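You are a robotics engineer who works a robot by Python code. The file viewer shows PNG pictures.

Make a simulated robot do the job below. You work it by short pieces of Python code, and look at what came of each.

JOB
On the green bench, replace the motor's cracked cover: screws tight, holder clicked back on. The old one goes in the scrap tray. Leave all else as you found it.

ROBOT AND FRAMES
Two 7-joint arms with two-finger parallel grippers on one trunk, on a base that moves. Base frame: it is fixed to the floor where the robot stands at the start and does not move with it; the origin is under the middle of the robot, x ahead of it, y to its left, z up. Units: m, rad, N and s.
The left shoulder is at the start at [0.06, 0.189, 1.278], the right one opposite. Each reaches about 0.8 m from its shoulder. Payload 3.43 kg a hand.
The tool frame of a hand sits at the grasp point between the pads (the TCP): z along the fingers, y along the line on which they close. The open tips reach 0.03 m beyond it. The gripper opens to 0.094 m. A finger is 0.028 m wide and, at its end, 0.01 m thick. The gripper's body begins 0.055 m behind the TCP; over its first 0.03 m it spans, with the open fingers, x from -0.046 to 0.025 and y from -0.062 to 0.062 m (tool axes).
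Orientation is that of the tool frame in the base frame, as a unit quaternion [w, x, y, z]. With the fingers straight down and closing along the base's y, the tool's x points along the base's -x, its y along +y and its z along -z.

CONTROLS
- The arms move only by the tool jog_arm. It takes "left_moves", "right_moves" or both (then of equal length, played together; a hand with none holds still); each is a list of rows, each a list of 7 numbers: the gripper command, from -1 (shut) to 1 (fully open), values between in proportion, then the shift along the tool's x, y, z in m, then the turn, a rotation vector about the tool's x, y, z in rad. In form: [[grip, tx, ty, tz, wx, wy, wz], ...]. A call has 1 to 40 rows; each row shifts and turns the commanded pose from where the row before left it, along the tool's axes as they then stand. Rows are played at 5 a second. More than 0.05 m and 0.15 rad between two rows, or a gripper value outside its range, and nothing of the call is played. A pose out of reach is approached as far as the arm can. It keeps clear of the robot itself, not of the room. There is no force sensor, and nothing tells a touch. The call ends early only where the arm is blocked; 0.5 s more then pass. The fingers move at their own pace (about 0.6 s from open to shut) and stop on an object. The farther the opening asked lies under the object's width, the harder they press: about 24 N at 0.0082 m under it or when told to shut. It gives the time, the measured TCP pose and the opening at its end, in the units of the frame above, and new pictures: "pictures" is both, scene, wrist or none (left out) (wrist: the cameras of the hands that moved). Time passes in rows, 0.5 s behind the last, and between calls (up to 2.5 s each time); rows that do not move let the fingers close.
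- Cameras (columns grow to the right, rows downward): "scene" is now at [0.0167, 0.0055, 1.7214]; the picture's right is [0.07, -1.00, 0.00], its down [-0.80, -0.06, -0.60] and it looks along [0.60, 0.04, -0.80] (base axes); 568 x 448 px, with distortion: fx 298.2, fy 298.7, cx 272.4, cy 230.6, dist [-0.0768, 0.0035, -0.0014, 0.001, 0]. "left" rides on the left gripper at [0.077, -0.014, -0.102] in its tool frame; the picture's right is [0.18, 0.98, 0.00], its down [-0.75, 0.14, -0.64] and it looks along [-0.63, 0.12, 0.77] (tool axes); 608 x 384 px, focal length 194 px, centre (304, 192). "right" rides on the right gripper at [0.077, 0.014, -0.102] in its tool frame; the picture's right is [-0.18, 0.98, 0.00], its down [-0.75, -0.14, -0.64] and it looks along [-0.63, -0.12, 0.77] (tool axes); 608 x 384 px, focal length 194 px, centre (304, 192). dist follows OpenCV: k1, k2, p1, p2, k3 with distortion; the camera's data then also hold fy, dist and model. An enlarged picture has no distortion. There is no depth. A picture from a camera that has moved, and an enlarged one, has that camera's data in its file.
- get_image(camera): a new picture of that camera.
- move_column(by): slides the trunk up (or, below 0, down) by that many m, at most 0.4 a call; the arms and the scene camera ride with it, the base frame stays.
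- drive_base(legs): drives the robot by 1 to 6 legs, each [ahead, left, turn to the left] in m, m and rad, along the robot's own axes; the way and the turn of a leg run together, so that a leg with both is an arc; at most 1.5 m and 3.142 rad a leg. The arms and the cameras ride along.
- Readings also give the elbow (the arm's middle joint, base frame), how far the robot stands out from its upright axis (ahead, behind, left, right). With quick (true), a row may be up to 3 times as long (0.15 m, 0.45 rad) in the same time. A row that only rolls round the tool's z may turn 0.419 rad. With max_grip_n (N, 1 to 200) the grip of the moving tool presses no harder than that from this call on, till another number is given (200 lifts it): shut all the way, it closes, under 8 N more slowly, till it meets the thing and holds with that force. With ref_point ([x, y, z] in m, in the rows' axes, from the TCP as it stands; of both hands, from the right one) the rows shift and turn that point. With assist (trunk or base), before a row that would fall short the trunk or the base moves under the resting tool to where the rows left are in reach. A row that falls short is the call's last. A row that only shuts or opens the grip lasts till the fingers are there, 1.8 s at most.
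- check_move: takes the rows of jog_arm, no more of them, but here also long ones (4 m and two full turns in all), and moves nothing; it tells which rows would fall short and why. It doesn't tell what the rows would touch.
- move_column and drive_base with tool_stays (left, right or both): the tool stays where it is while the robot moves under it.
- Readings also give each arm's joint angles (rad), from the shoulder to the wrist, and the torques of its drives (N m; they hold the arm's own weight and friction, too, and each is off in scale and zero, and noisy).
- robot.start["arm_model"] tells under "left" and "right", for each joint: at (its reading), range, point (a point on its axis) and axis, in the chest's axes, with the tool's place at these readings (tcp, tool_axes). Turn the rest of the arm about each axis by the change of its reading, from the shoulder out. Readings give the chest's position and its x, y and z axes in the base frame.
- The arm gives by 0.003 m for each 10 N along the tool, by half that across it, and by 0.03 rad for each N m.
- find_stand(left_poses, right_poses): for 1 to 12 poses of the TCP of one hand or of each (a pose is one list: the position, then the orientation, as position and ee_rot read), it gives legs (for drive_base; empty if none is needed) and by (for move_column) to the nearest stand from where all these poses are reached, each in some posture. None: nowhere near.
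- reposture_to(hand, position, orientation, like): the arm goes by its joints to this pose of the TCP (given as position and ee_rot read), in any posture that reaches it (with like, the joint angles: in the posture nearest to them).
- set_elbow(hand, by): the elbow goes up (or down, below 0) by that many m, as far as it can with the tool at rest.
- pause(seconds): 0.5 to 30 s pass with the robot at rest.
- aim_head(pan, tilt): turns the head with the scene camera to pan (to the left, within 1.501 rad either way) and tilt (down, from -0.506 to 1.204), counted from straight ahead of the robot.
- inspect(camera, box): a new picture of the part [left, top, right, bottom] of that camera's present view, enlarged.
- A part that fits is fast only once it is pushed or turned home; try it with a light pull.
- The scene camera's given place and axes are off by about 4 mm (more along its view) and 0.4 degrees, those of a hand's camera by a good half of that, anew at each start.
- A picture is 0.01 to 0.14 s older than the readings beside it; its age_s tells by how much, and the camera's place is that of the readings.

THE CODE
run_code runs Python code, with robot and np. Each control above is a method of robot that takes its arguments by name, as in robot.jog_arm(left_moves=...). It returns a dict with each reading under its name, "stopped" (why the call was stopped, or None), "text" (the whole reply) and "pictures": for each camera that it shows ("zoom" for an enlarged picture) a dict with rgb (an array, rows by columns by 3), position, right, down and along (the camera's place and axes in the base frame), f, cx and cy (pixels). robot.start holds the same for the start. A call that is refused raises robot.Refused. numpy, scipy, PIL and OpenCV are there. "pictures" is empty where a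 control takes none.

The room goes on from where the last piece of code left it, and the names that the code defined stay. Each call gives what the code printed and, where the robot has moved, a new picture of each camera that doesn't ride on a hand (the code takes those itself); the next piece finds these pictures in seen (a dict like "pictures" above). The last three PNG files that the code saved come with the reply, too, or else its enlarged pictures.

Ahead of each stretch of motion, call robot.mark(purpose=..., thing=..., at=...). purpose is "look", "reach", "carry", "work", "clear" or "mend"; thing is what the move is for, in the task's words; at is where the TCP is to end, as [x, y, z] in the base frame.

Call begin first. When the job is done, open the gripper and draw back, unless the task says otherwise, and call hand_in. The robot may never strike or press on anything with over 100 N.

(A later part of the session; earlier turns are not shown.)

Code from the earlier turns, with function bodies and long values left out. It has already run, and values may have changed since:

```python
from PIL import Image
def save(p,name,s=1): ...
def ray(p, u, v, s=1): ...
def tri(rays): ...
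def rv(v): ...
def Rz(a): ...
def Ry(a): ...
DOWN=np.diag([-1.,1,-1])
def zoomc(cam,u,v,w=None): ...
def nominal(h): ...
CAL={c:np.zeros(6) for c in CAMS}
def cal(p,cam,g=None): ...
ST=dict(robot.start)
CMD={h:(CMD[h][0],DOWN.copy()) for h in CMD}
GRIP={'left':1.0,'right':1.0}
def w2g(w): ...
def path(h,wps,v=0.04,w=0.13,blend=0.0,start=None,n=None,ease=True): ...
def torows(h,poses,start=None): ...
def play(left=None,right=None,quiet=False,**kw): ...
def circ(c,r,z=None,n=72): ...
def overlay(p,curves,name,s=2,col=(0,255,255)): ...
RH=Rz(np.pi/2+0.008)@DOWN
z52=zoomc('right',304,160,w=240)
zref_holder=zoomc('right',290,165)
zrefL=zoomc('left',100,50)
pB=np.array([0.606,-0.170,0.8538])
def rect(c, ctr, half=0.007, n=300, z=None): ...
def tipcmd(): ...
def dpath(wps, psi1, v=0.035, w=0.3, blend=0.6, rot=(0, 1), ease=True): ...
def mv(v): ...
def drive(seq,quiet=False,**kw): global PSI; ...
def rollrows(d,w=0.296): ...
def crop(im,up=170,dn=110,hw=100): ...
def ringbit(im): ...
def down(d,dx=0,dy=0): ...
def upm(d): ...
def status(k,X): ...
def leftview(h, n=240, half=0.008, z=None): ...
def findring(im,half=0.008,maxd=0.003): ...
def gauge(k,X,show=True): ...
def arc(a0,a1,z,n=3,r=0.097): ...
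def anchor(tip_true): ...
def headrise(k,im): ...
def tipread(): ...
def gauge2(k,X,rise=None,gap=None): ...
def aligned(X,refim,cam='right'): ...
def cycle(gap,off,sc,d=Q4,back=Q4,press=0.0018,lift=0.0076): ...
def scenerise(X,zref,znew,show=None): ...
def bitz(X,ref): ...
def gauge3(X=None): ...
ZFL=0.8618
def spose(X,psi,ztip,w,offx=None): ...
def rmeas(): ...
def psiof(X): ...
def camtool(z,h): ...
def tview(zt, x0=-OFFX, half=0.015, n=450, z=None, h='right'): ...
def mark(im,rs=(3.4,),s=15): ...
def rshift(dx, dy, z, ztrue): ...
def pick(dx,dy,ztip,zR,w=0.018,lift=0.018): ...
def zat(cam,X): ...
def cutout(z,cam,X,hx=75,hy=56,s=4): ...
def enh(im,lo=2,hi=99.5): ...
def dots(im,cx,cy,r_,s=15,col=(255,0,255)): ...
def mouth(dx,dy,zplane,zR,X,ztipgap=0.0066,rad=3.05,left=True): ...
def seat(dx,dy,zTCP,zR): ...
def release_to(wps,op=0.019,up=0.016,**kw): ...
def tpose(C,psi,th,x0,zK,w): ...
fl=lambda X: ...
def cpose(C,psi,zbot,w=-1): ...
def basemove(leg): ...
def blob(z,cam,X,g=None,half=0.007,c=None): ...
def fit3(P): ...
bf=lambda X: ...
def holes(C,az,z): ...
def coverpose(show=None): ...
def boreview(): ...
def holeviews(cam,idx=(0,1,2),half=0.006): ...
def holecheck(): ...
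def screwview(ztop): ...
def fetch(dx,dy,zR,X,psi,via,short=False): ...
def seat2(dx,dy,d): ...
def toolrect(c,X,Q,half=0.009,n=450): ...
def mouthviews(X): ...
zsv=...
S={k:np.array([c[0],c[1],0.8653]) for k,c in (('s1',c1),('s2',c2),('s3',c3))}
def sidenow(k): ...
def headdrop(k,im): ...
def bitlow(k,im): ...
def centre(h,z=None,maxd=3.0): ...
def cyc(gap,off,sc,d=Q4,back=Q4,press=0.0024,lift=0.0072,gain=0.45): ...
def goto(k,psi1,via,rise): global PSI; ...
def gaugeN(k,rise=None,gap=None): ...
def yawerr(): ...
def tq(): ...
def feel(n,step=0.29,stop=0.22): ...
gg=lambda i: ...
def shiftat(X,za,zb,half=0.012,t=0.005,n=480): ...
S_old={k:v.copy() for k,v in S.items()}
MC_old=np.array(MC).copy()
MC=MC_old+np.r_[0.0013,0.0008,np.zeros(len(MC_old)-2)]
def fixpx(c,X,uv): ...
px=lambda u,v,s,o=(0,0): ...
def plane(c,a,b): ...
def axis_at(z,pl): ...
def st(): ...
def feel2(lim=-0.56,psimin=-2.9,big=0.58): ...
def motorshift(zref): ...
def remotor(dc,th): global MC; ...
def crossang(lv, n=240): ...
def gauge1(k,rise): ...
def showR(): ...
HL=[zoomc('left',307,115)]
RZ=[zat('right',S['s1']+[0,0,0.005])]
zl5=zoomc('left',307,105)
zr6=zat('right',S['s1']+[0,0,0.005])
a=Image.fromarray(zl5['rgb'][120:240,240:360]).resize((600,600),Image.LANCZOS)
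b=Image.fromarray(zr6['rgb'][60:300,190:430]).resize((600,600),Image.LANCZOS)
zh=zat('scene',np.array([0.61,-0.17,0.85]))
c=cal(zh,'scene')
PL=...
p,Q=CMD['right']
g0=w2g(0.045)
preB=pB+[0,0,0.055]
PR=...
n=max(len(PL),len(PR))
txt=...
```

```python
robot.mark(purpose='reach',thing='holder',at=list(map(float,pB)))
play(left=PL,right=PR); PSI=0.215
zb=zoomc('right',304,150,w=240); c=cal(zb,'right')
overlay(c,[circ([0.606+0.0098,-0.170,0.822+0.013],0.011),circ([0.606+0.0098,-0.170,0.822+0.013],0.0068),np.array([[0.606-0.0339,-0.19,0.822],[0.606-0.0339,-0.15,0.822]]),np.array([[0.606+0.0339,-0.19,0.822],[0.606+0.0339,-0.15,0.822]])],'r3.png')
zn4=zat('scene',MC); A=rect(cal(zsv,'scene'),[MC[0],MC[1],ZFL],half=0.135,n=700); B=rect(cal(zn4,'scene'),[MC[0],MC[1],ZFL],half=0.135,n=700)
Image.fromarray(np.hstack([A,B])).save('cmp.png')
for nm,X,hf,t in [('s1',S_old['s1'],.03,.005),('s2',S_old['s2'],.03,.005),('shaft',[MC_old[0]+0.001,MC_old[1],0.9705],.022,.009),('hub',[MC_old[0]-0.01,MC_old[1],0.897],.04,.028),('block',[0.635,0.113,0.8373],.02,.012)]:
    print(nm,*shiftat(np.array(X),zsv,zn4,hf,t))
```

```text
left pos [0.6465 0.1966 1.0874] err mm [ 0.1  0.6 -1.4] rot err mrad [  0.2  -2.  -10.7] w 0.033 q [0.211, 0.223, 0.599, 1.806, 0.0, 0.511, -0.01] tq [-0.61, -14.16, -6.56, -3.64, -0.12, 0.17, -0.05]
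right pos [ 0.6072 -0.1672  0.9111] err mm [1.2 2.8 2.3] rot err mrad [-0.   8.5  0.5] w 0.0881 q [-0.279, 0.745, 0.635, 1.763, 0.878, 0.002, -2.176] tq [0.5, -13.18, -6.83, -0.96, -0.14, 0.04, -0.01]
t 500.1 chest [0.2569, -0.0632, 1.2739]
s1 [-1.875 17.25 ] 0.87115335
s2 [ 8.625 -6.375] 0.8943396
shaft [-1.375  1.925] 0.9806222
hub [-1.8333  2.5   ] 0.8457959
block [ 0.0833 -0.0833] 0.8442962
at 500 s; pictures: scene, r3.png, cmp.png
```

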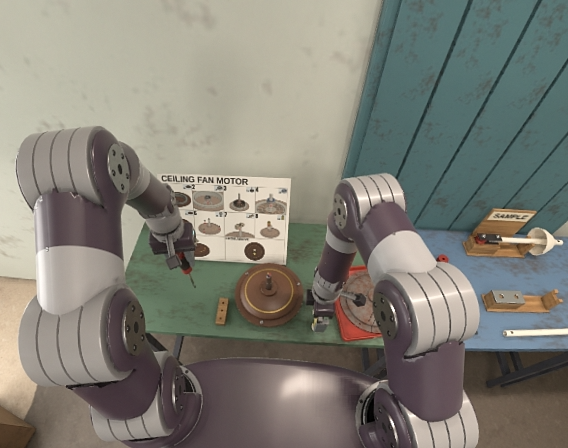

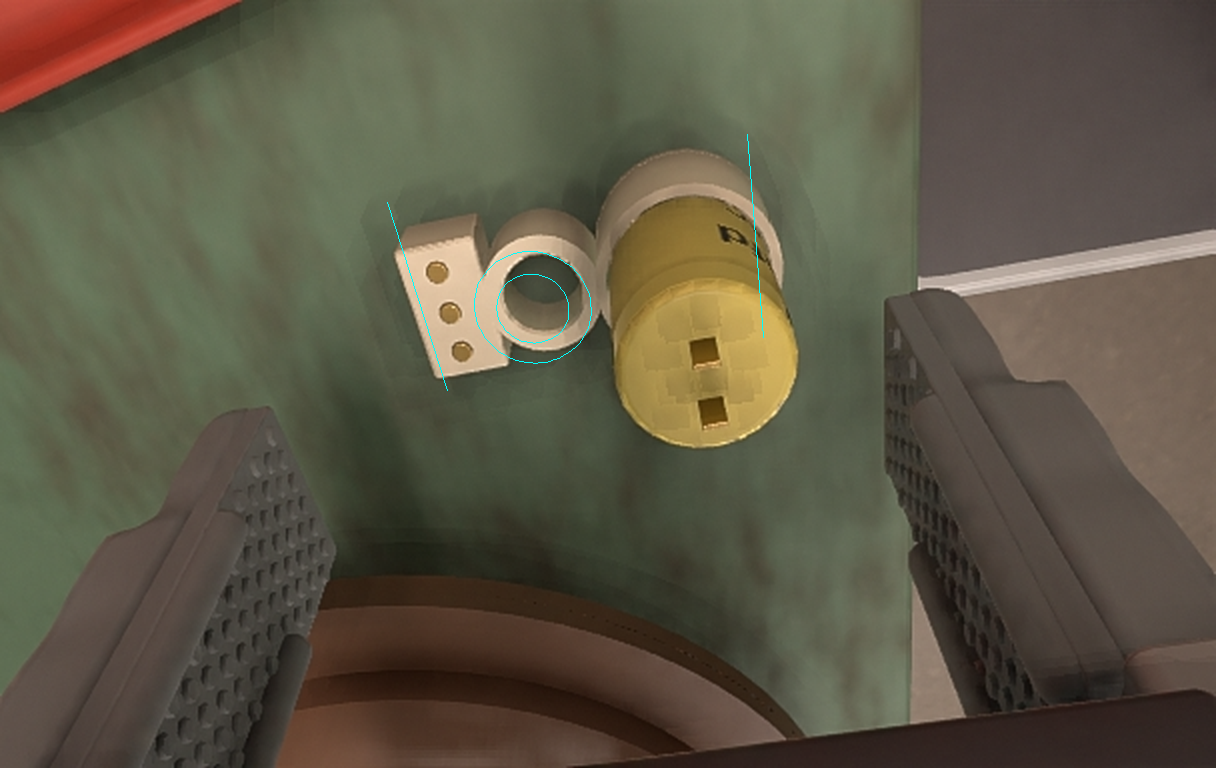

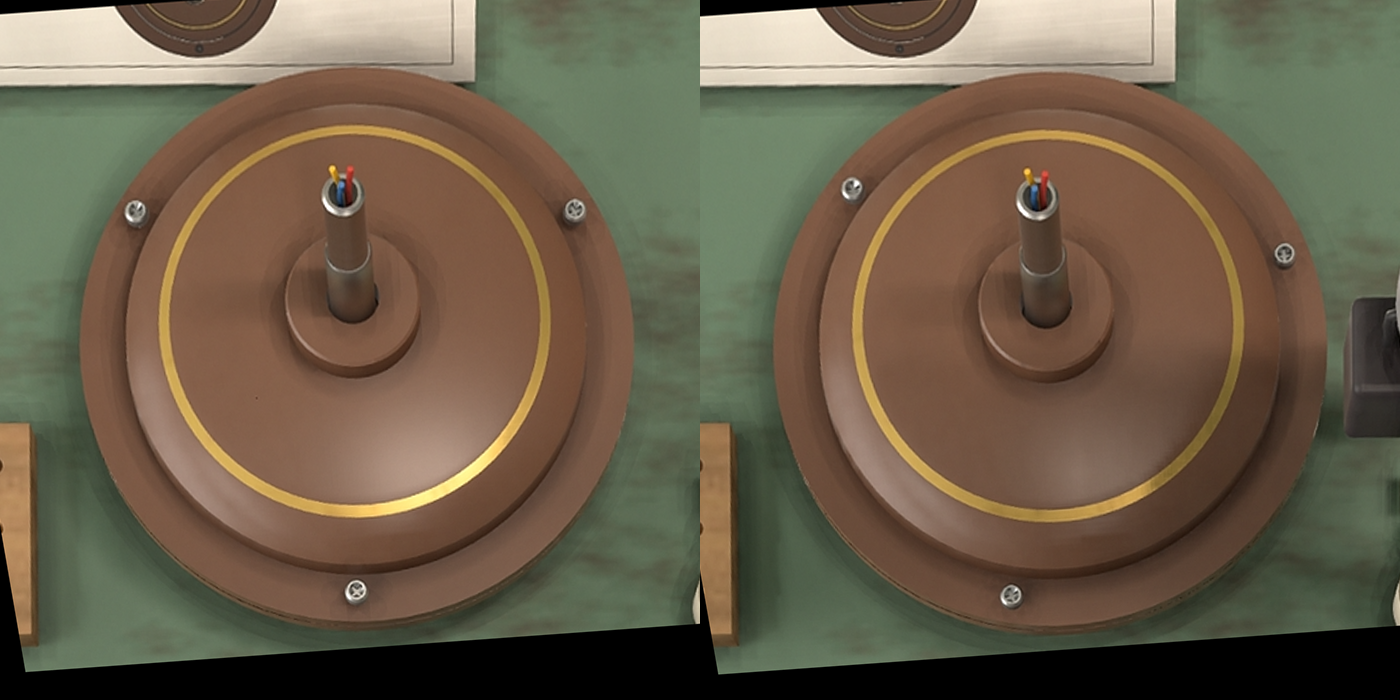

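```python
MC=np.array([0.6727,-0.0191,0.8653])
def toolcam(z,h='right'):
    t_,A_=nominal(h); C=CAL[h]; c=dict(z); c['position']=t_+A_@C[:3]; c['right'],c['down'],c['along']=(A_@rv(C[3:])).T; return c
def brass(z,guess,r=9):
    im=z['rgb'].astype(float); m=(im[...,0]-im[...,2])/(im.sum(2)+1); out=[]
    for u,v in guess:
        u,v=int(u),int(v); sub=m[v-r:v+r+1,u-r:u+r+1]; w=sub>(sub.max()+np.percentile(sub,15))/2; yy,xx=np.nonzero(w); out.append((u-r+xx.mean(),v-r+yy.mean()))
    return np.array(out)
b0=brass(zref_holder,[(119,179),(138,235),(159,286)],24); b1=brass(zb,[(218,135),(225,156),(231,175)],8); print(b0,b1)
def onplane(c,uv,zz):
    out=[]
    for u,v in uv: o,d=ray(c,u,v); out.append(o+d*(zz-o[2])/d[2])
    return np.array(out)
zt=rmeas(); print('tcp',zt)
for h_ in (0.010,0.013,0.016):
    A=onplane(toolcam(zref_holder),b0,0.032-h_); B=onplane(toolcam(zb),b1,zt[2]-0.822-h_)
    print(h_,'held',(A.mean(0)*1000).round(1),'sp',np.linalg.norm(A[0]-A[2]).round(4),'dir',np.arctan2(*(A[0]-A[2])[[1,0]]).round(3),'| now',(B.mean(0)*1000).round(1),np.linalg.norm(B[0]-B[2]).round(4),np.arctan2(*(B[0]-B[2])[[1,0]]).round(3))
```

```text
[[117.8771 179.4003]
 [140.2531 229.2988]
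 [162.2439 278.9268]] [[217.9213 135.7191]
 [224.1857 156.1   ]
 [230.2308 175.3077]]
tcp [ 0.6065 -0.1673  0.9105]
0.01 held [  0.2 -28.7  22. ] sp 0.0157 dir -0.044 | now [  3.4 -27.   78.5] 0.0163 -0.003
0.013 held [  2.1 -27.6  19. ] sp 0.0153 dir -0.044 | now [  4.6 -26.3  75.5] 0.0161 -0.003
0.016 held [  3.9 -26.5  16. ] sp 0.015 dir -0.044 | now [  5.9 -25.5  72.5] 0.0158 -0.003
at 500 s; pictures: none, as the robot has not moved
```

```python
b0=np.array([(118.5,179.5),(139,234.5),(159.5,286)])
for h_ in (0.010,0.012,0.014,0.016):
    A=onplane(toolcam(zref_holder),b0,0.032-h_); B=onplane(toolcam(zb),b1,zt[2]-0.822-h_)
    print(h_,'held',(A.mean(0)*1000).round(1),'sp',np.linalg.norm(A[0]-A[2]).round(4),'dir',np.arctan2(*(A[0]-A[2])[[1,0]]).round(3),'| now',(B.mean(0)*1000).round(1),np.linalg.norm(B[0]-B[2]).round(4),np.arctan2(*(B[0]-B[2])[[1,0]]).round(3))
save(zref_holder,'r3.png',2); print(zref_holder['f'],zref_holder['cx'],zref_holder['cy']); 
for h_ in (0.012,0.014,0.016): print(h_,onplane(toolcam(zb),[px(543,291,2),px(706,365,2)],zt[2]-0.822-h_).round(4))
```

```text
0.01 held [ -0.4 -29.1  22. ] sp 0.0167 dir 0.006 | now [  3.4 -27.   78.5] 0.0163 -0.003
0.012 held [  0.8 -28.3  20. ] sp 0.0165 dir 0.006 | now [  4.2 -26.5  76.5] 0.0162 -0.003
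0.014 held [  2.1 -27.6  18. ] sp 0.0162 dir 0.006 | now [  5.1 -26.   74.5] 0.016 -0.003
0.016 held [  3.3 -26.8  16. ] sp 0.0159 dir 0.006 | now [  5.9 -25.5  72.5] 0.0158 -0.003
1156.1 387.5 352.9
0.012 [[ 0.0051 -0.0079  0.0765]
 [-0.0157  0.0204  0.0765]]
0.014 [[ 0.0059 -0.0076  0.0745]
 [-0.0147  0.0204  0.0745]]
0.016 [[ 0.0067 -0.0073  0.0725]
 [-0.0137  0.0203  0.0725]]
at 500 s; pictures: r3.png
```

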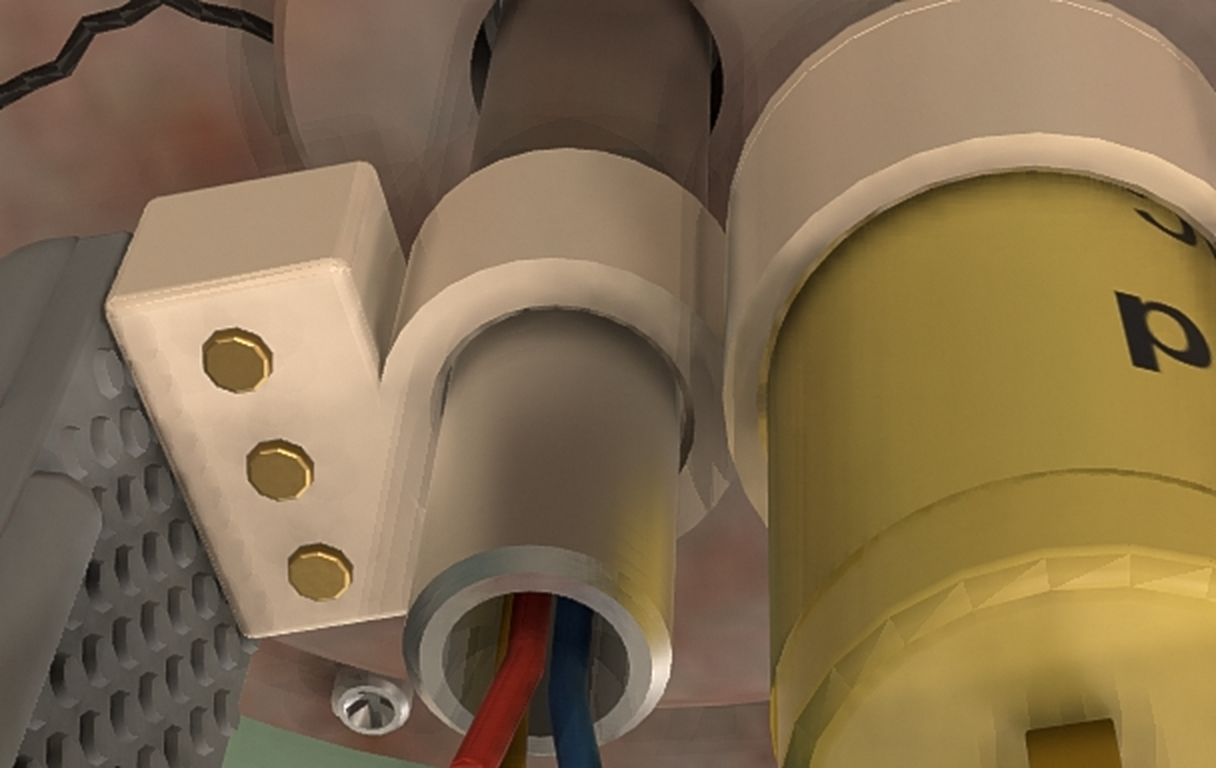

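```python
pB2=np.array([0.6052,-0.1712,0.8545])
PR=path('right',[(pB2+[0,0,0.025],RH,None),(pB2,RH,w2g(0.080))],v=0.018,w=0.1,blend=0.5)
play(right=PR)
zb=zoomc('right',304,160,w=240); zt=rmeas(); print(zt)
Image.fromarray(np.hstack([z52['rgb'],zb['rgb']])).save('r3.png')
```

```text
right pos [ 0.6044 -0.1701  0.8547] err mm [-0.8  1.1  0.2] rot err mrad [-1.4  4.2 -0.9] w 0.0801 q [-0.276, 0.798, 0.901, 1.447, 0.853, 0.0, -2.155] tq [-0.07, -12.87, -6.63, -1.09, -0.03, 0.04, 0.01]
t 501.4 chest [0.257, -0.0631, 1.2739]
[ 0.6036 -0.1699  0.8542]
at 501 s; pictures: scene, r3.png
```

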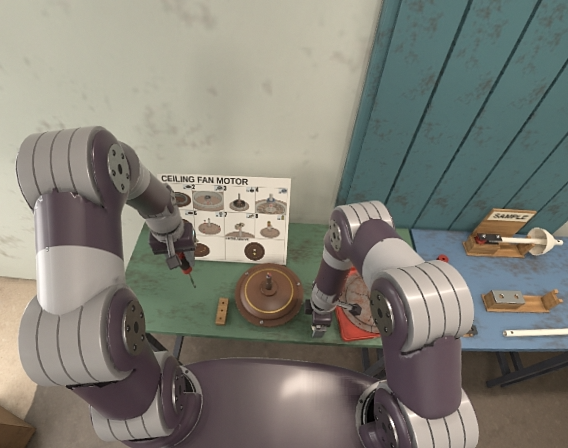

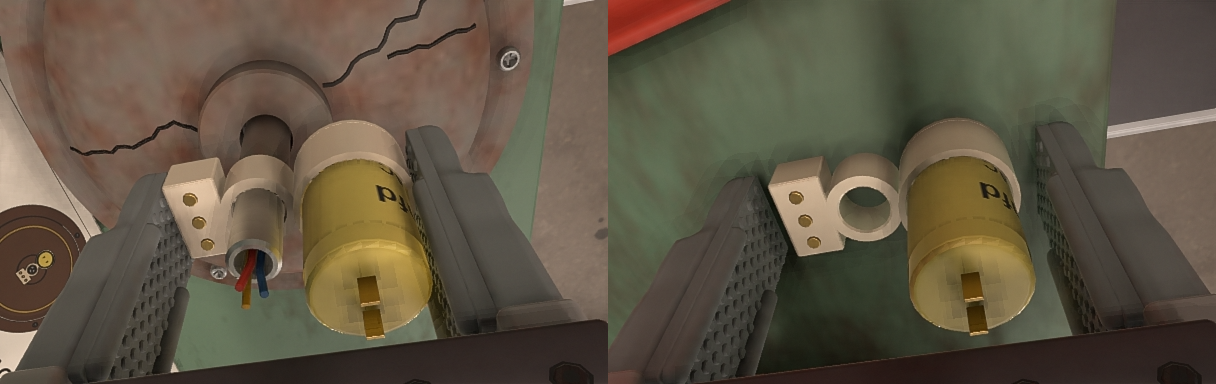

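```python
p,Q=CMD['right']
play(right=[(p,Q,-1.0)])
zg2=zoomc('right',304,160,w=240)
RH2=Rz(-0.155)@RH; pH2=np.array([0.6630,-0.0178,0.965])
PR=path('right',[(p+[0.002,0.002,0.05],RH,None),(np.array([0.632,-0.105,1.012]),Rz(-0.08)@RH,None),(np.array([0.658,-0.035,1.036]),RH2,None),(pH2+[0,0,0.059],RH2,None)],v=0.03,w=0.1,blend=0.8)
txt=robot.check_move(right_moves=torows('right',PR))['text']; print(txt,[x[0].round(3) for x in PR])
if 'every row' in txt and abs(ST['right_width']-0.0678)<0.002:
    robot.mark(purpose='carry',thing='holder',at=list(map(float,pH2))); play(right=PR)
    zb=zoomc('right',304,160,w=240); zb2=zoomc('right',287,165)
    Image.fromarray(np.hstack([zg2['rgb'],zb['rgb']])).save('cmp.png'); save(zb2,'r3.png',2)
    zs5=zat('scene',np.array([MC[0],MC[1],0.98])); save(zs5,'s3.png',2)
```

```text
right pos [ 0.6049 -0.1699  0.8548] err mm [-0.3  1.3  0.3] rot err mrad [-2.8  5.6 -0.9] w 0.0681 q [-0.276, 0.805, 0.883, 1.457, 0.852, -0.003, -2.154] tq [0.09, -13.41, -6.49, -1.11, -0.07, 0.06, 0.02]
t 502.4 chest [0.2571, -0.0631, 1.2739]
every row is in reach [array([ 0.606, -0.171,  0.868]), array([ 0.607, -0.168,  0.896]), array([ 0.611, -0.159,  0.921]), array([ 0.616, -0.145,  0.944]), array([ 0.622, -0.131,  0.968]), array([ 0.627, -0.117,  0.991]), array([ 0.634, -0.1  ,  1.011]), array([ 0.642, -0.077,  1.022]), array([ 0.651, -0.052,  1.03 ]), array([ 0.66 , -0.029,  1.031]), array([ 0.663, -0.018,  1.024])]
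right pos [ 0.664  -0.017   1.0239] err mm [ 1.   0.8 -0.1] rot err mrad [ 4.8  6.7 -0.3] w 0.0681 q [-0.588, 0.604, 0.522, 1.463, 0.012, 0.555, -0.843] tq [0.17, -13.98, -9.54, -3.67, -0.1, 0.02, -0.01]
t 505.9 chest [0.2568, -0.0628, 1.2735]
at 506 s; pictures: scene, cmp.png, r3.png, s3.png
```

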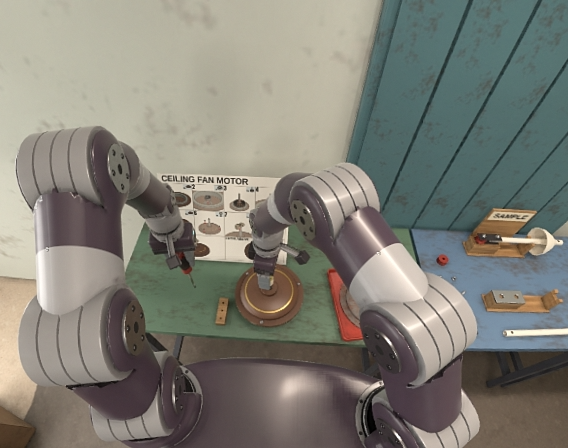

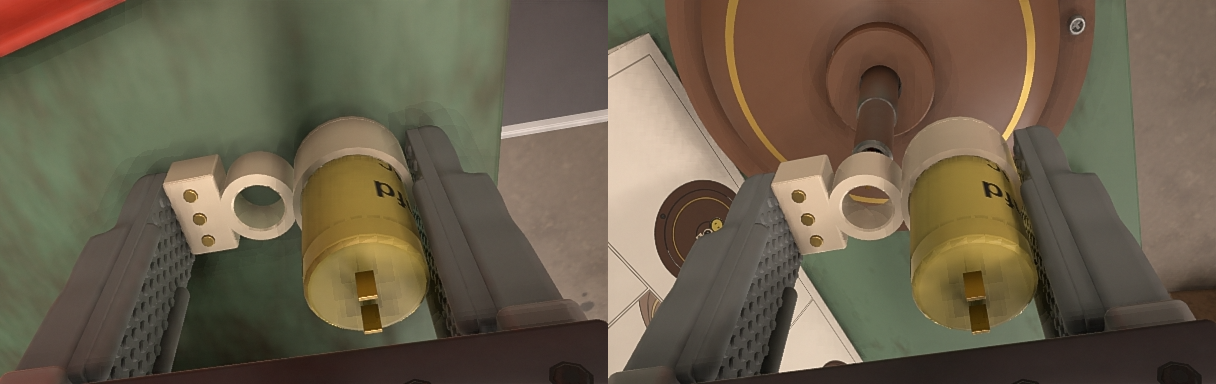

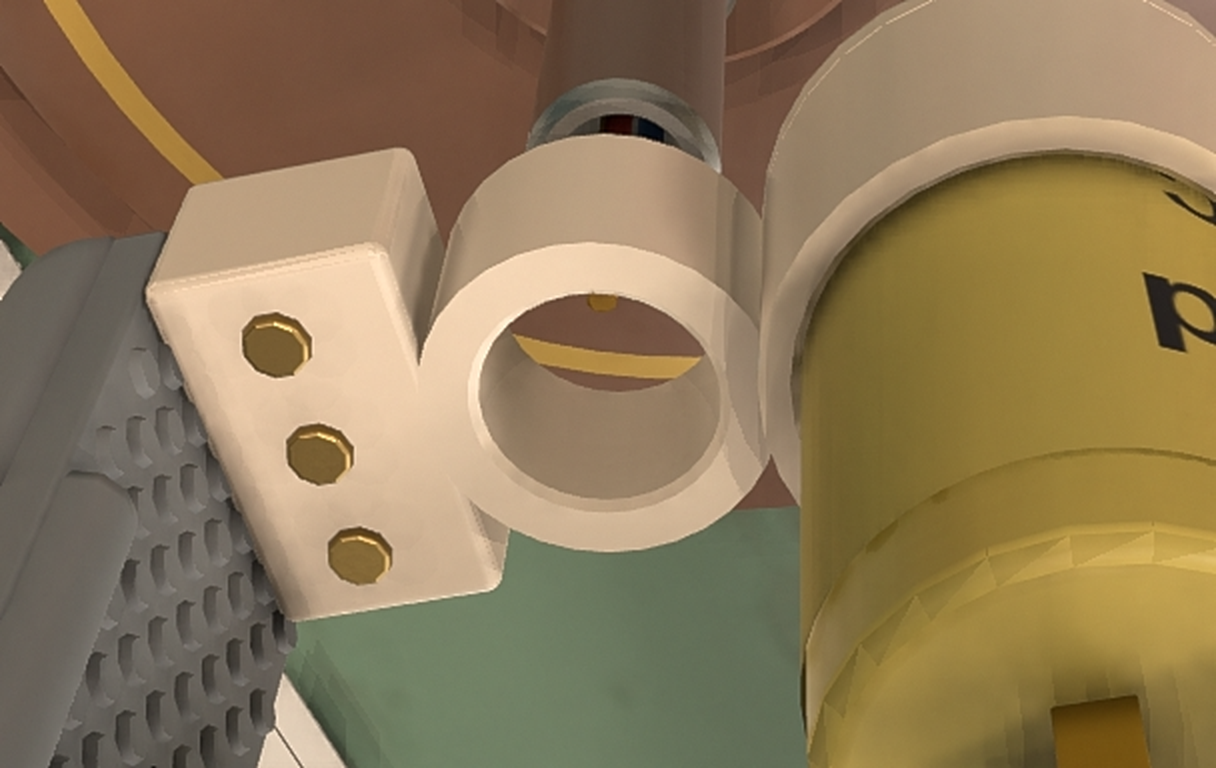

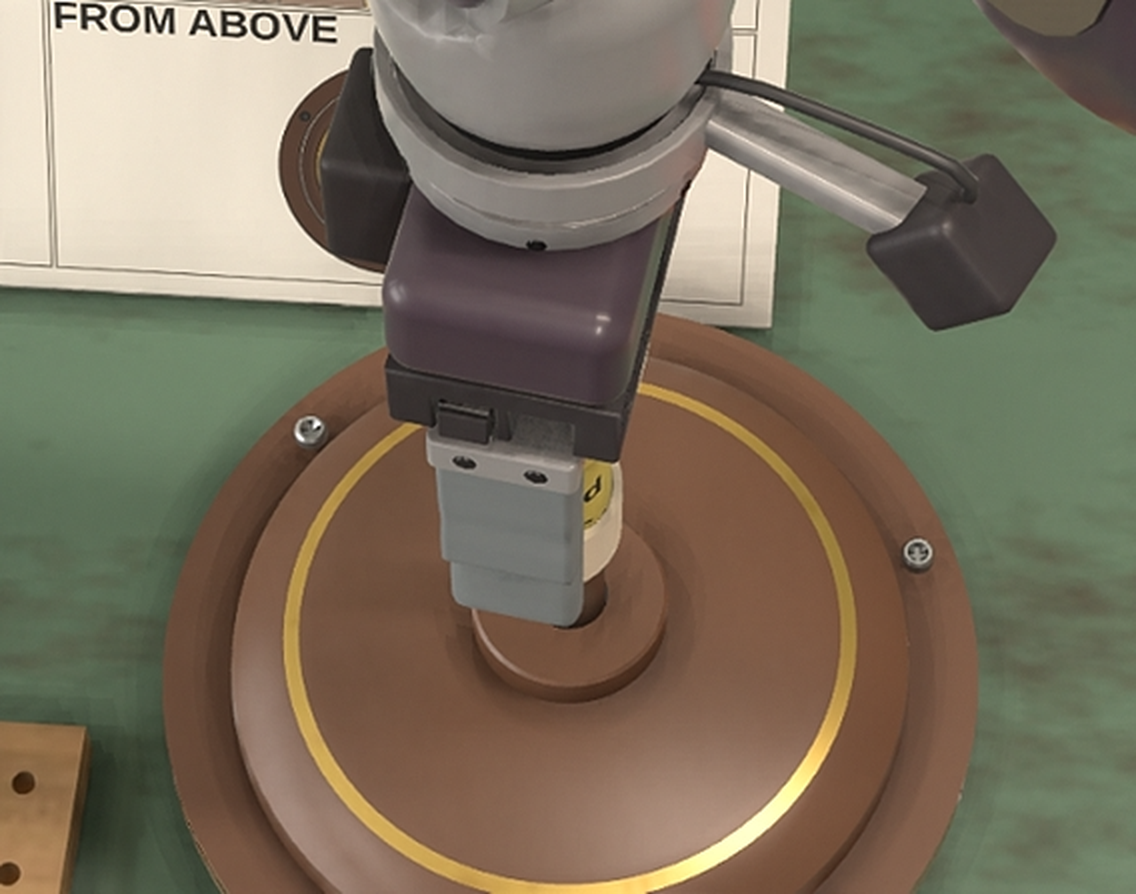

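```python
from scipy.optimize import least_squares
def fitcirc(c,pts,z=None,r=None,x0=(0,0,0.03,0.007),s=2):
    R_=[ray(c,u,v,s) for u,v in pts]
    def f(q):
        zz=q[2] if z is None else z; rr=q[3] if r is None else r
        P=np.array([o+d*(zz-o[2])/d[2] for o,d in R_]); return np.r_[np.hypot(P[:,0]-q[0],P[:,1]-q[1])-rr,1e-6*(np.array(q)-x0)]
    q=least_squares(f,x0,x_scale=1e-3).x; q[2]=q[2] if z is None else z; q[3]=q[3] if r is None else r
    return (q*1000).round(2),(np.abs(f(q)).max()*1000).round(2)
c2=toolcam(zb2); c0=toolcam(zref_holder); zt=rmeas(); print(zt)
ringtop=[(420,362),(470,286),(530,254),(600,243),(680,266),(766,440),(720,520),(610,551),(520,530)]
ringbot=[(448,240),(480,185),(540,145),(610,134),(690,155),(745,200)]
for h_ in (0.012,0.014): print('ring top',fitcirc(c2,ringtop,z=0.0325-h_,x0=(0,-.01,.02,.011)))
print('ring bottom',fitcirc(c2,ringbot,z=0.0325,r=0.011,x0=(0,-.01,.02,.011)))
sh_now=[(528,146),(540,115),(575,88),(620,78),(670,90),(705,120),(720,160)]
print('shaft now',fitcirc(c2,sh_now,z=zt[2]-0.9697,r=0.0066,x0=(0,-.01,.05,.0066)),fitcirc(c2,sh_now,z=zt[2]-0.9697,x0=(0,-.01,.05,.0066)))
sh_ref=[(405,650),(420,600),(470,560),(540,546),(610,566),(660,615),(672,660),(650,715),(600,748)]
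print('shaft ref',fitcirc(c0,sh_ref,z=0.965-0.9697,x0=(0,-.01,.0,.0066)))
ring_ref=[(382,378),(430,302),(490,269),(560,259),(640,282)]
print('ring ref',fitcirc(c0,ring_ref,z=0.032-0.013,r=0.011,x0=(0,-.01,.02,.011)),fitcirc(c0,[(408,255),(440,200),(500,160),(570,149),(650,170),(705,215)],z=0.032,r=0.011,x0=(0,-.01,.02,.011)))
zl6=zat('left',np.array([MC[0],MC[1],0.985])); save(zl6,'tip.png',2)
```

```text
[ 0.6633 -0.0173  1.0236]
ring top (array([ 1.86, -9.74, 20.5 , 11.14]), np.float64(0.38))
ring top (array([ 3.09, -9.3 , 18.5 , 10.96]), np.float64(0.37))
ring bottom (array([ 3.13, -9.27, 32.5 , 11.  ]), np.float64(0.04))
shaft now (array([  1.65, -10.07,  53.91,   6.6 ]), np.float64(0.45)) (array([  0.95, -10.25,  53.91,   7.16]), np.float64(0.08))
shaft ref (array([ 2.12, -9.21, -4.7 ,  7.18]), np.float64(0.11))
ring ref (array([ 1.86, -9.79, 19.  , 11.  ]), np.float64(0.11)) (array([ 2.43, -9.71, 32.  , 11.  ]), np.float64(0.05))
at 506 s; pictures: tip.png
```

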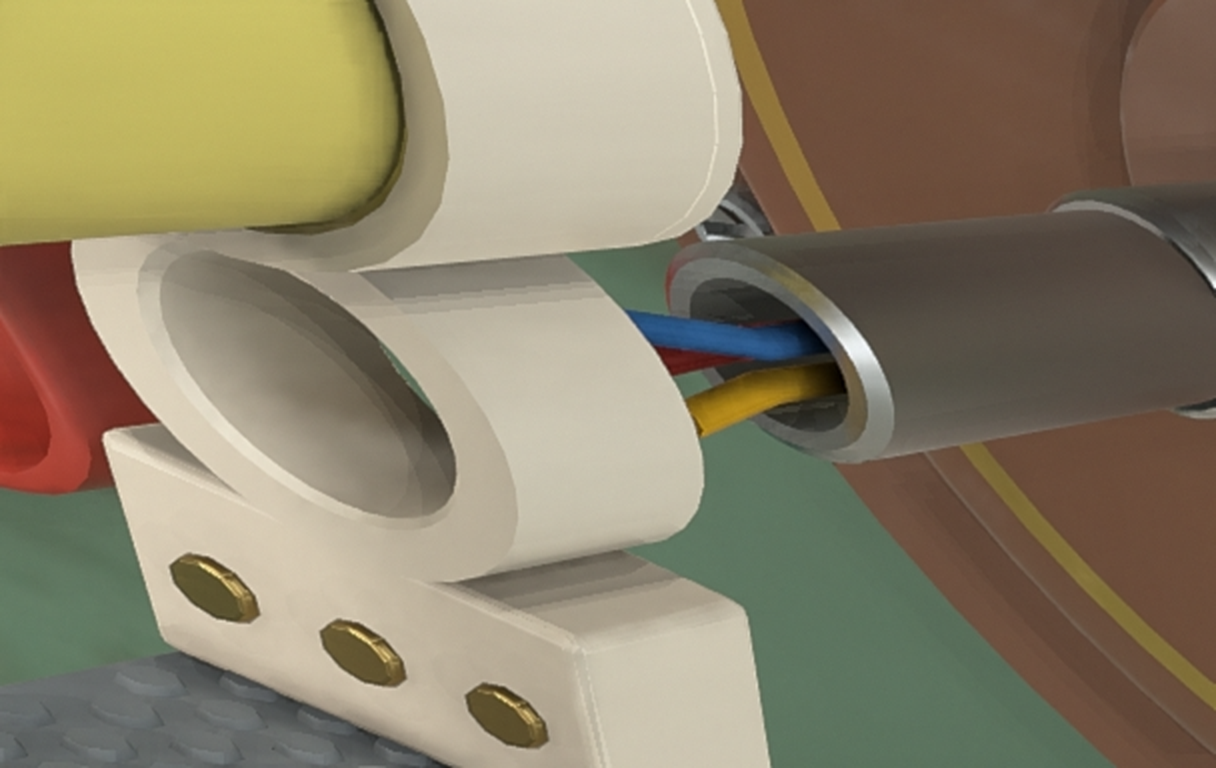

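```python
c6=cal(zl6,'left')
rt=[(75,245),(85,300),(150,415),(270,515),(400,578),(450,582),(500,555),(517,510),(495,430),(430,335),(365,278)]
sp=[(668,290),(690,252),(730,241),(790,272),(850,335),(890,410),(880,450),(850,462),(780,440),(715,380)]
for dz in (0,):
    a=fitcirc(c6,rt,z=zt[2]-0.0185,x0=(.67,-.02,1,.011)); b=fitcirc(c6,sp,z=0.9697,x0=(.67,-.02,.97,.007)); print(a,b,(b[0]-a[0])[:2])
a=fitcirc(c6,rt,r=0.011,x0=(.67,-.02,1,.011)); b=fitcirc(c6,sp,r=0.00717,x0=(.67,-.02,.97,.007)); print(a,b,(b[0]-a[0])[:3])
# triangulate the two centres from both cameras
cw=cal(zb2,'right')
def ctr_ray(c,pts,z,x0):
    q=fitcirc(c,pts,z=z,x0=x0)[0]/1000; o=np.array(c['position']); d=q[:3]-o; return o,d/np.linalg.norm(d)
Xr,e1=tri([ctr_ray(cw,ringtop,zt[2]-0.0185,(.67,-.02,1,.011)),ctr_ray(c6,rt,zt[2]-0.0185,(.67,-.02,1,.011))])
Xs,e2=tri([ctr_ray(cw,sh_now,0.9697,(.67,-.02,1,.007)),ctr_ray(c6,sp,0.9697,(.67,-.02,1,.007))])
print(Xr,e1,Xs,e2,(Xs-Xr)*1000)
```

```text
(array([ 670.89,  -19.69, 1005.11,   11.09]), np.float64(0.3)) (array([672.41, -19.6 , 969.7 ,   6.93]), np.float64(0.5)) [1.52 0.09]
(array([ 670.12,  -18.19, 1006.6 ,   11.  ]), np.float64(0.3)) (array([675.58, -25.67, 962.48,   7.17]), np.float64(0.52)) [  5.46  -7.48 -44.12]
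[ 0.6716 -0.0212  1.0036] [0.0001 0.0001] [ 0.6723 -0.0198  0.9694] [0.0002 0.0002] [  0.7299   1.3888 -34.1626]
at 506 s; pictures: none, as the robot has not moved
```

```python
p,Q=CMD['right']
play(right=[(p+[0.0008,0.0010,-0.006],Q,-1.0),(p+[0.0008,0.0010,-0.0165],Q,-1.0)])
zb2=zoomc('right',287,165); zl6=zat('left',np.array([MC[0],MC[1],0.975])); zt=rmeas(); print(zt)
save(zb2,'r3.png',2); save(zl6,'tip.png',2)
```

```text
right pos [ 0.6655 -0.0167  1.0057] err mm [ 1.7  0.1 -1.8] rot err mrad [ 4.8  6.7 -0.3] w 0.0681 q [-0.588, 0.649, 0.532, 1.436, 0.012, 0.527, -0.843] tq [0.1, -15.21, -9.57, -3.18, -0.08, 0.12, -0.02]
t 506.9 chest [0.2563, -0.0627, 1.2742]
[ 0.6648 -0.0165  1.0057]
at 507 s; pictures: scene, r3.png, tip.png
```

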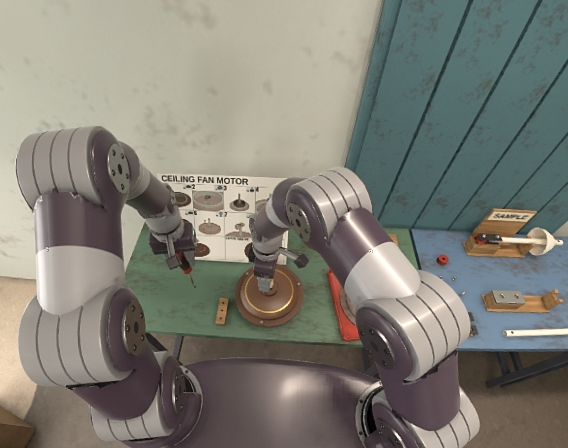

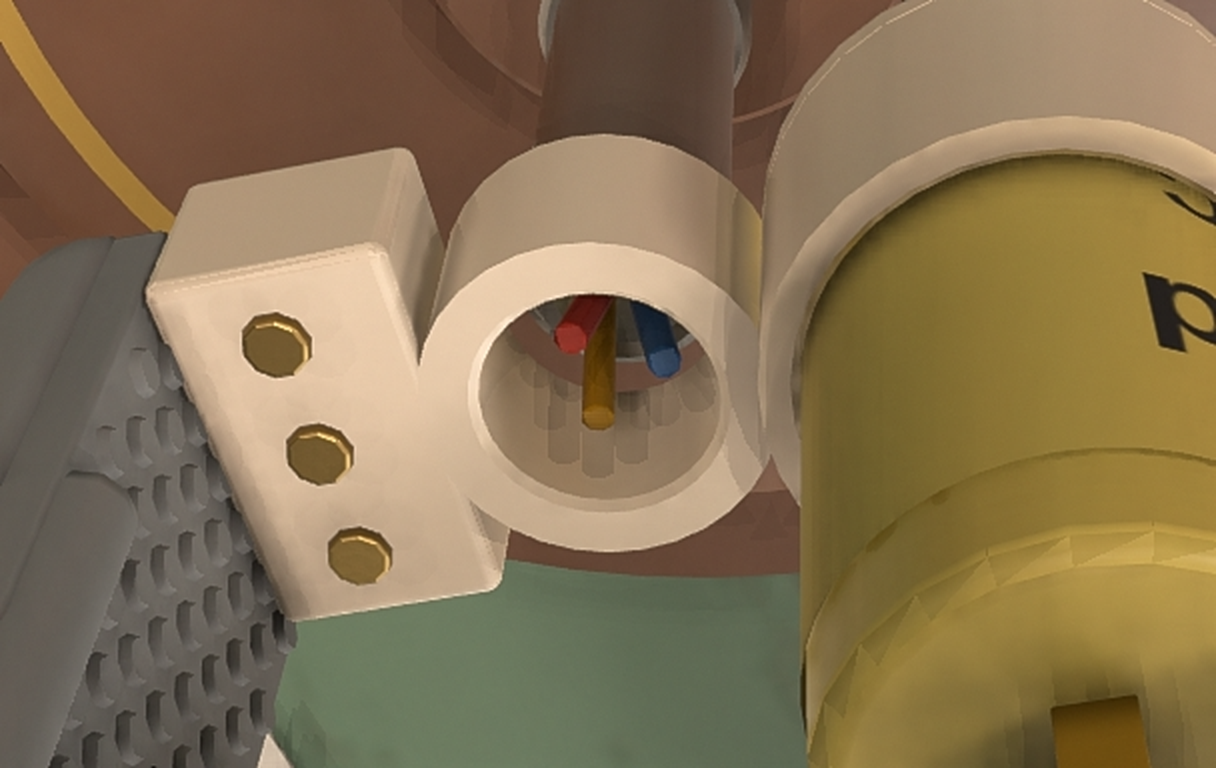

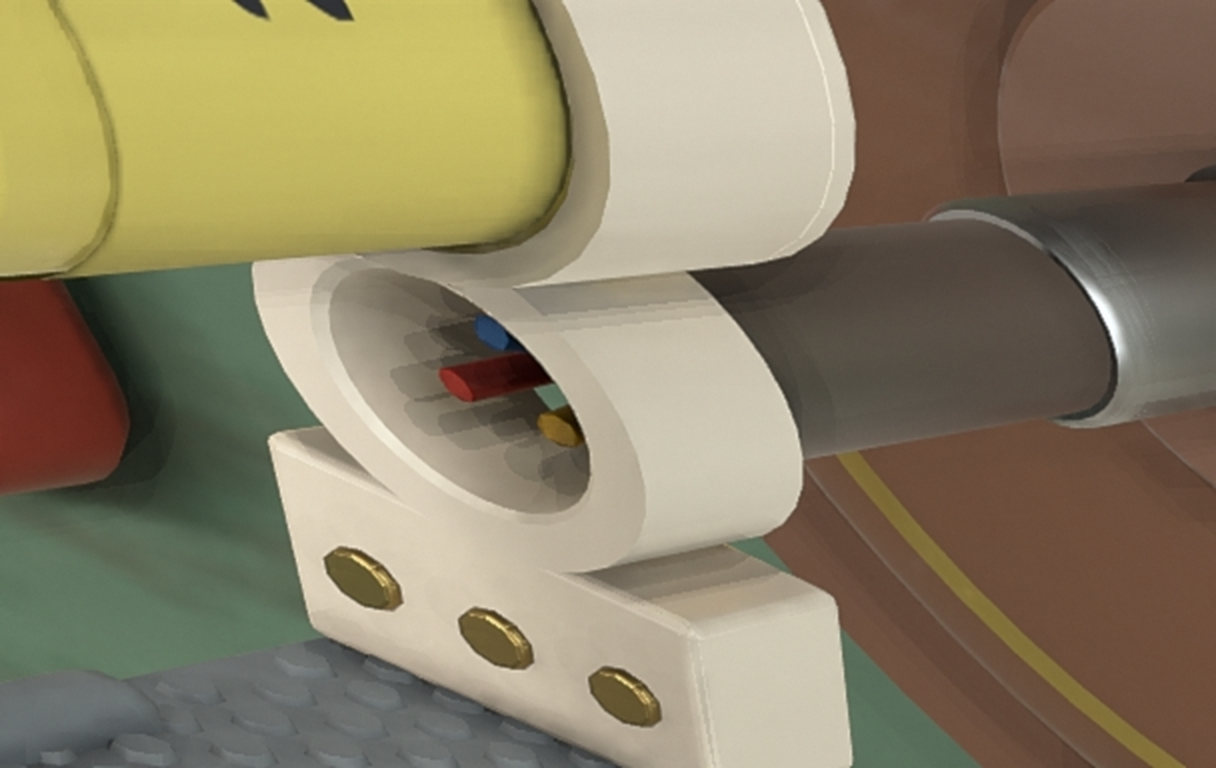

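```python
Image.fromarray(zb2['rgb'][120:220,240:380]).resize((1120,800),Image.LANCZOS).save('cmp.png')
c2=toolcam(zb2)
for pts in ([(536,315),(556,335),(628,362),(645,360),(690,340)],):
    print(fitcirc(c2,pts,z=zt[2]-0.9697+0.0005,r=0.00717,x0=(0.002,-.01,.036,.007)))
# silhouette of the shaft: lateral place of its axis
o,d1=ray(c2,541,120,2); _,d2=ray(c2,734,120,2); d=(d1+d2)/2
for x in (0.002,0.003,0.004): print(x,(o+d*(x-o[0])/d[0]).round(4))
```

```text
(array([ 2.31, -8.9 , 36.45,  7.17]), np.float64(0.16))
0.002 [ 0.002  -0.0092  0.0594]
0.003 [ 0.003  -0.0089  0.0572]
0.004 [ 0.004  -0.0085  0.0551]
at 507 s; pictures: cmp.png
```

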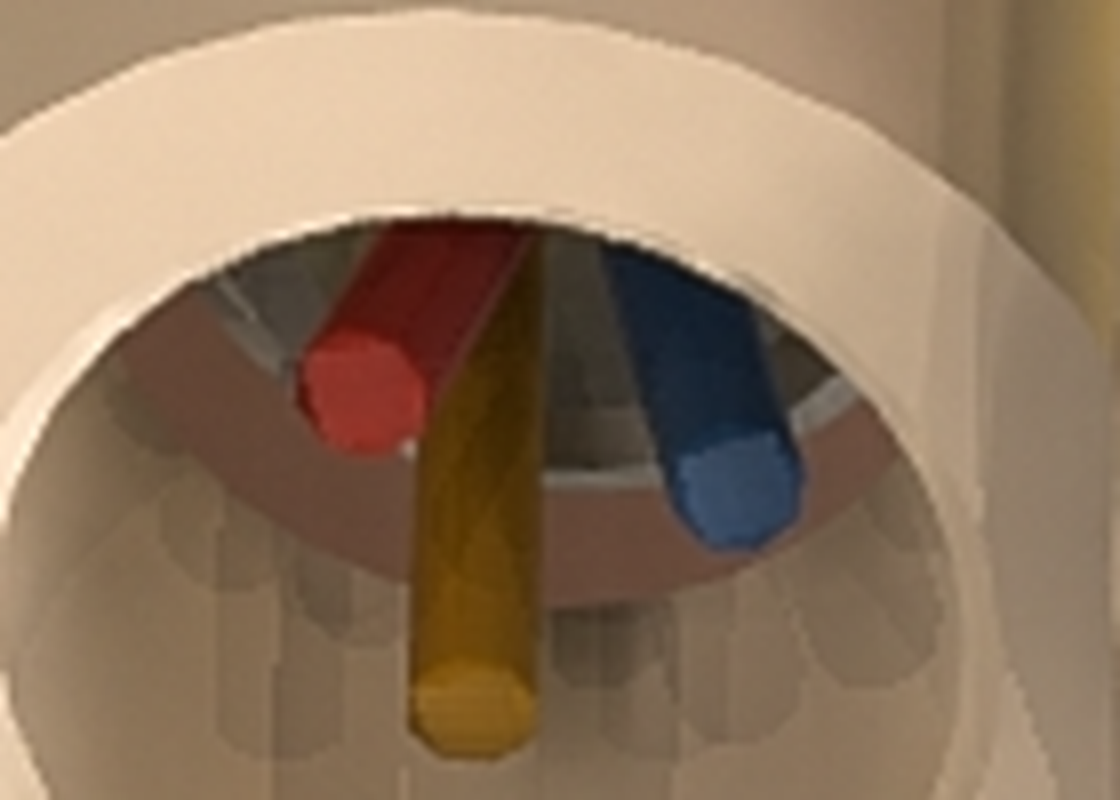

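```python
p,Q=CMD['right']; p=p+[-0.0002,0.0005,0]
tq0=np.array(ST['right_joint torques'])
play(right=[(np.r_[p[:2],z_],Q,-1.0) for z_ in (1.004,0.999,0.991,0.982,0.974)])
zb2=zoomc('right',287,165); zl6=zat('left',np.array([MC[0],MC[1],0.945])); zt=rmeas(); print(zt,ST['right_joint torques']-tq0)
save(zb2,'r3.png',2); save(zl6,'tip.png',2)
```

```text
right pos [ 0.6653 -0.0168  0.9742] err mm [ 1.7 -0.5  0.2] rot err mrad [ 4.8  6.7 -0.3] w 0.0681 q [-0.59, 0.728, 0.552, 1.395, 0.014, 0.471, -0.845] tq [0.42, -14.52, -9.56, -3.26, 0.03, 0.19, -0.05]
t 508.4 chest [0.2564, -0.0627, 1.2742]
[ 0.6647 -0.0168  0.9736] [ 0.32  0.69  0.01 -0.08  0.11  0.07 -0.03]
at 508 s; pictures: scene, r3.png, tip.png
```

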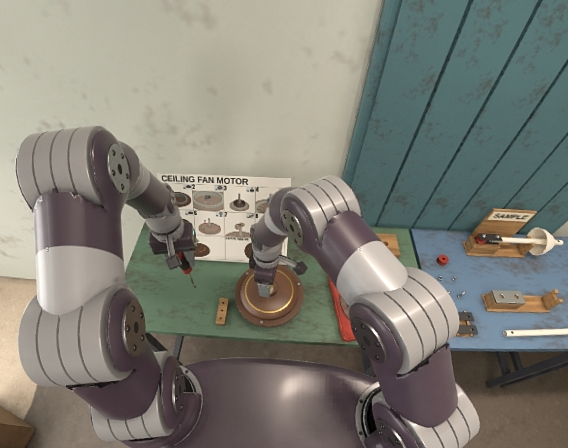

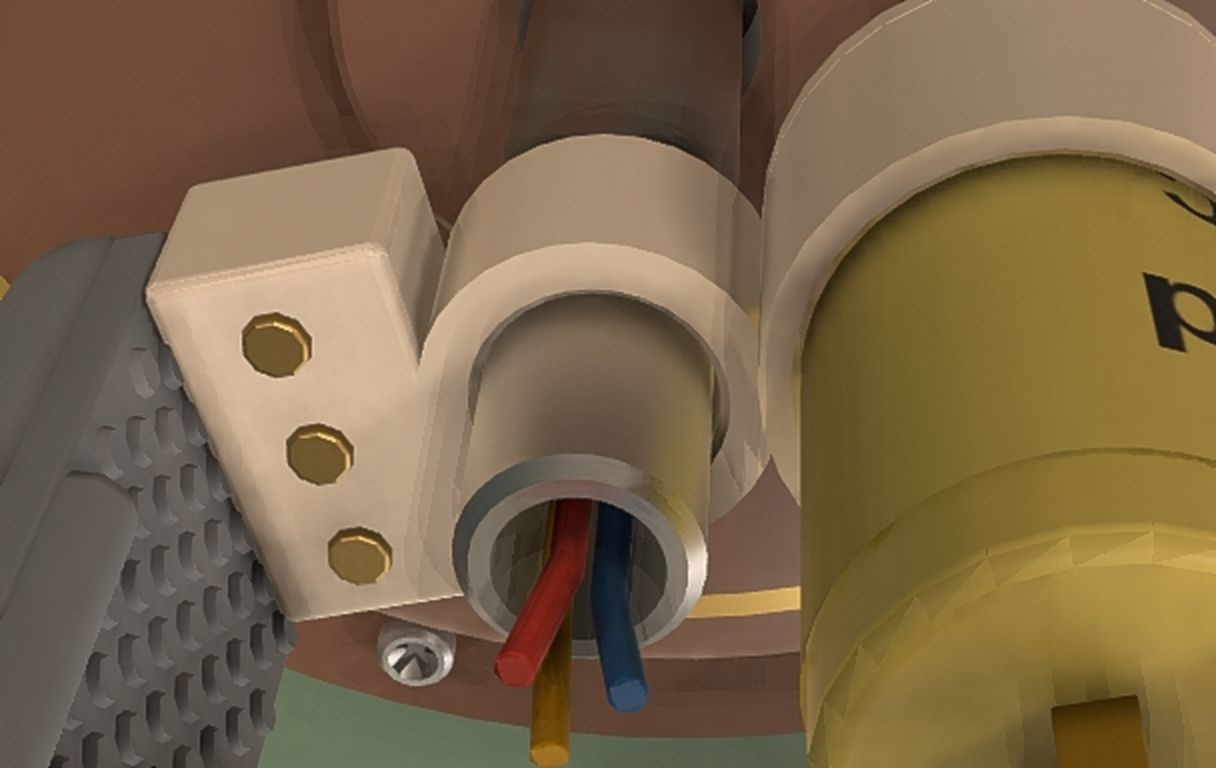

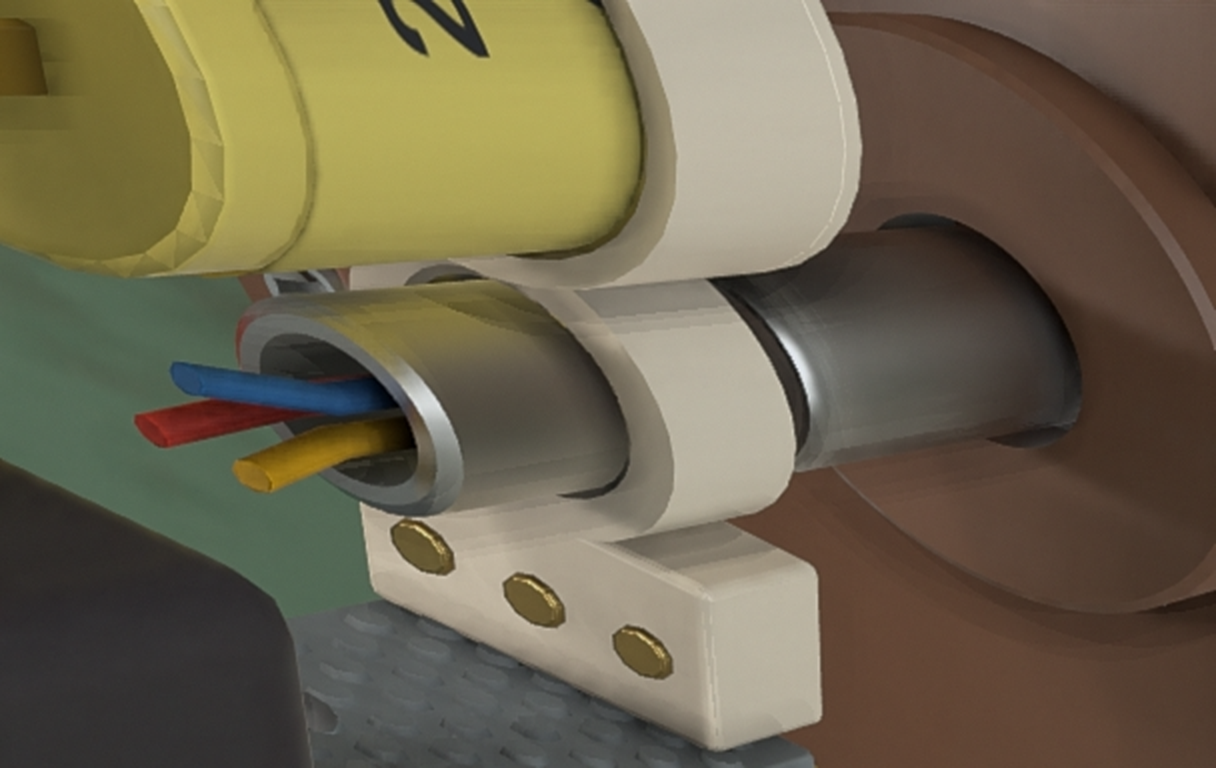

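```python
robot.mark(purpose='work',thing='holder',at=list(map(float,pH2)))
p,Q=CMD['right']; tq0=np.array(ST['right_joint torques'])
play(right=[(np.r_[p[:2],z_],Q,-1.0) for z_ in (0.969,0.965,0.9615,0.9585)])
zb2=zoomc('right',287,165); zl6=zat('left',np.array([MC[0],MC[1],0.945])); zt=rmeas(); print(zt,ST['right_joint torques']-tq0)
Image.fromarray(np.hstack([zref_holder['rgb'],zb2['rgb']])).save('cmp.png'); save(zb2,'r3.png',2); save(zl6,'tip.png',2)
```

```text
right pos [ 0.663  -0.0159  0.967 ] err mm [-0.6  0.4  8.5] rot err mrad [-3.  -2.6 -0.3] w 0.0681 q [-0.595, 0.752, 0.552, 1.377, -0.01, 0.459, -0.819] tq [-0.46, -7.23, -3.36, -0.47, 0.06, -0.13, 0.02]
t 509.6 chest [0.2544, -0.0626, 1.2739]
[ 0.6631 -0.0155  0.9661] [-0.88  7.29  6.2   2.79  0.03 -0.32  0.07]
at 510 s; pictures: scene, cmp.png, r3.png, tip.png
```

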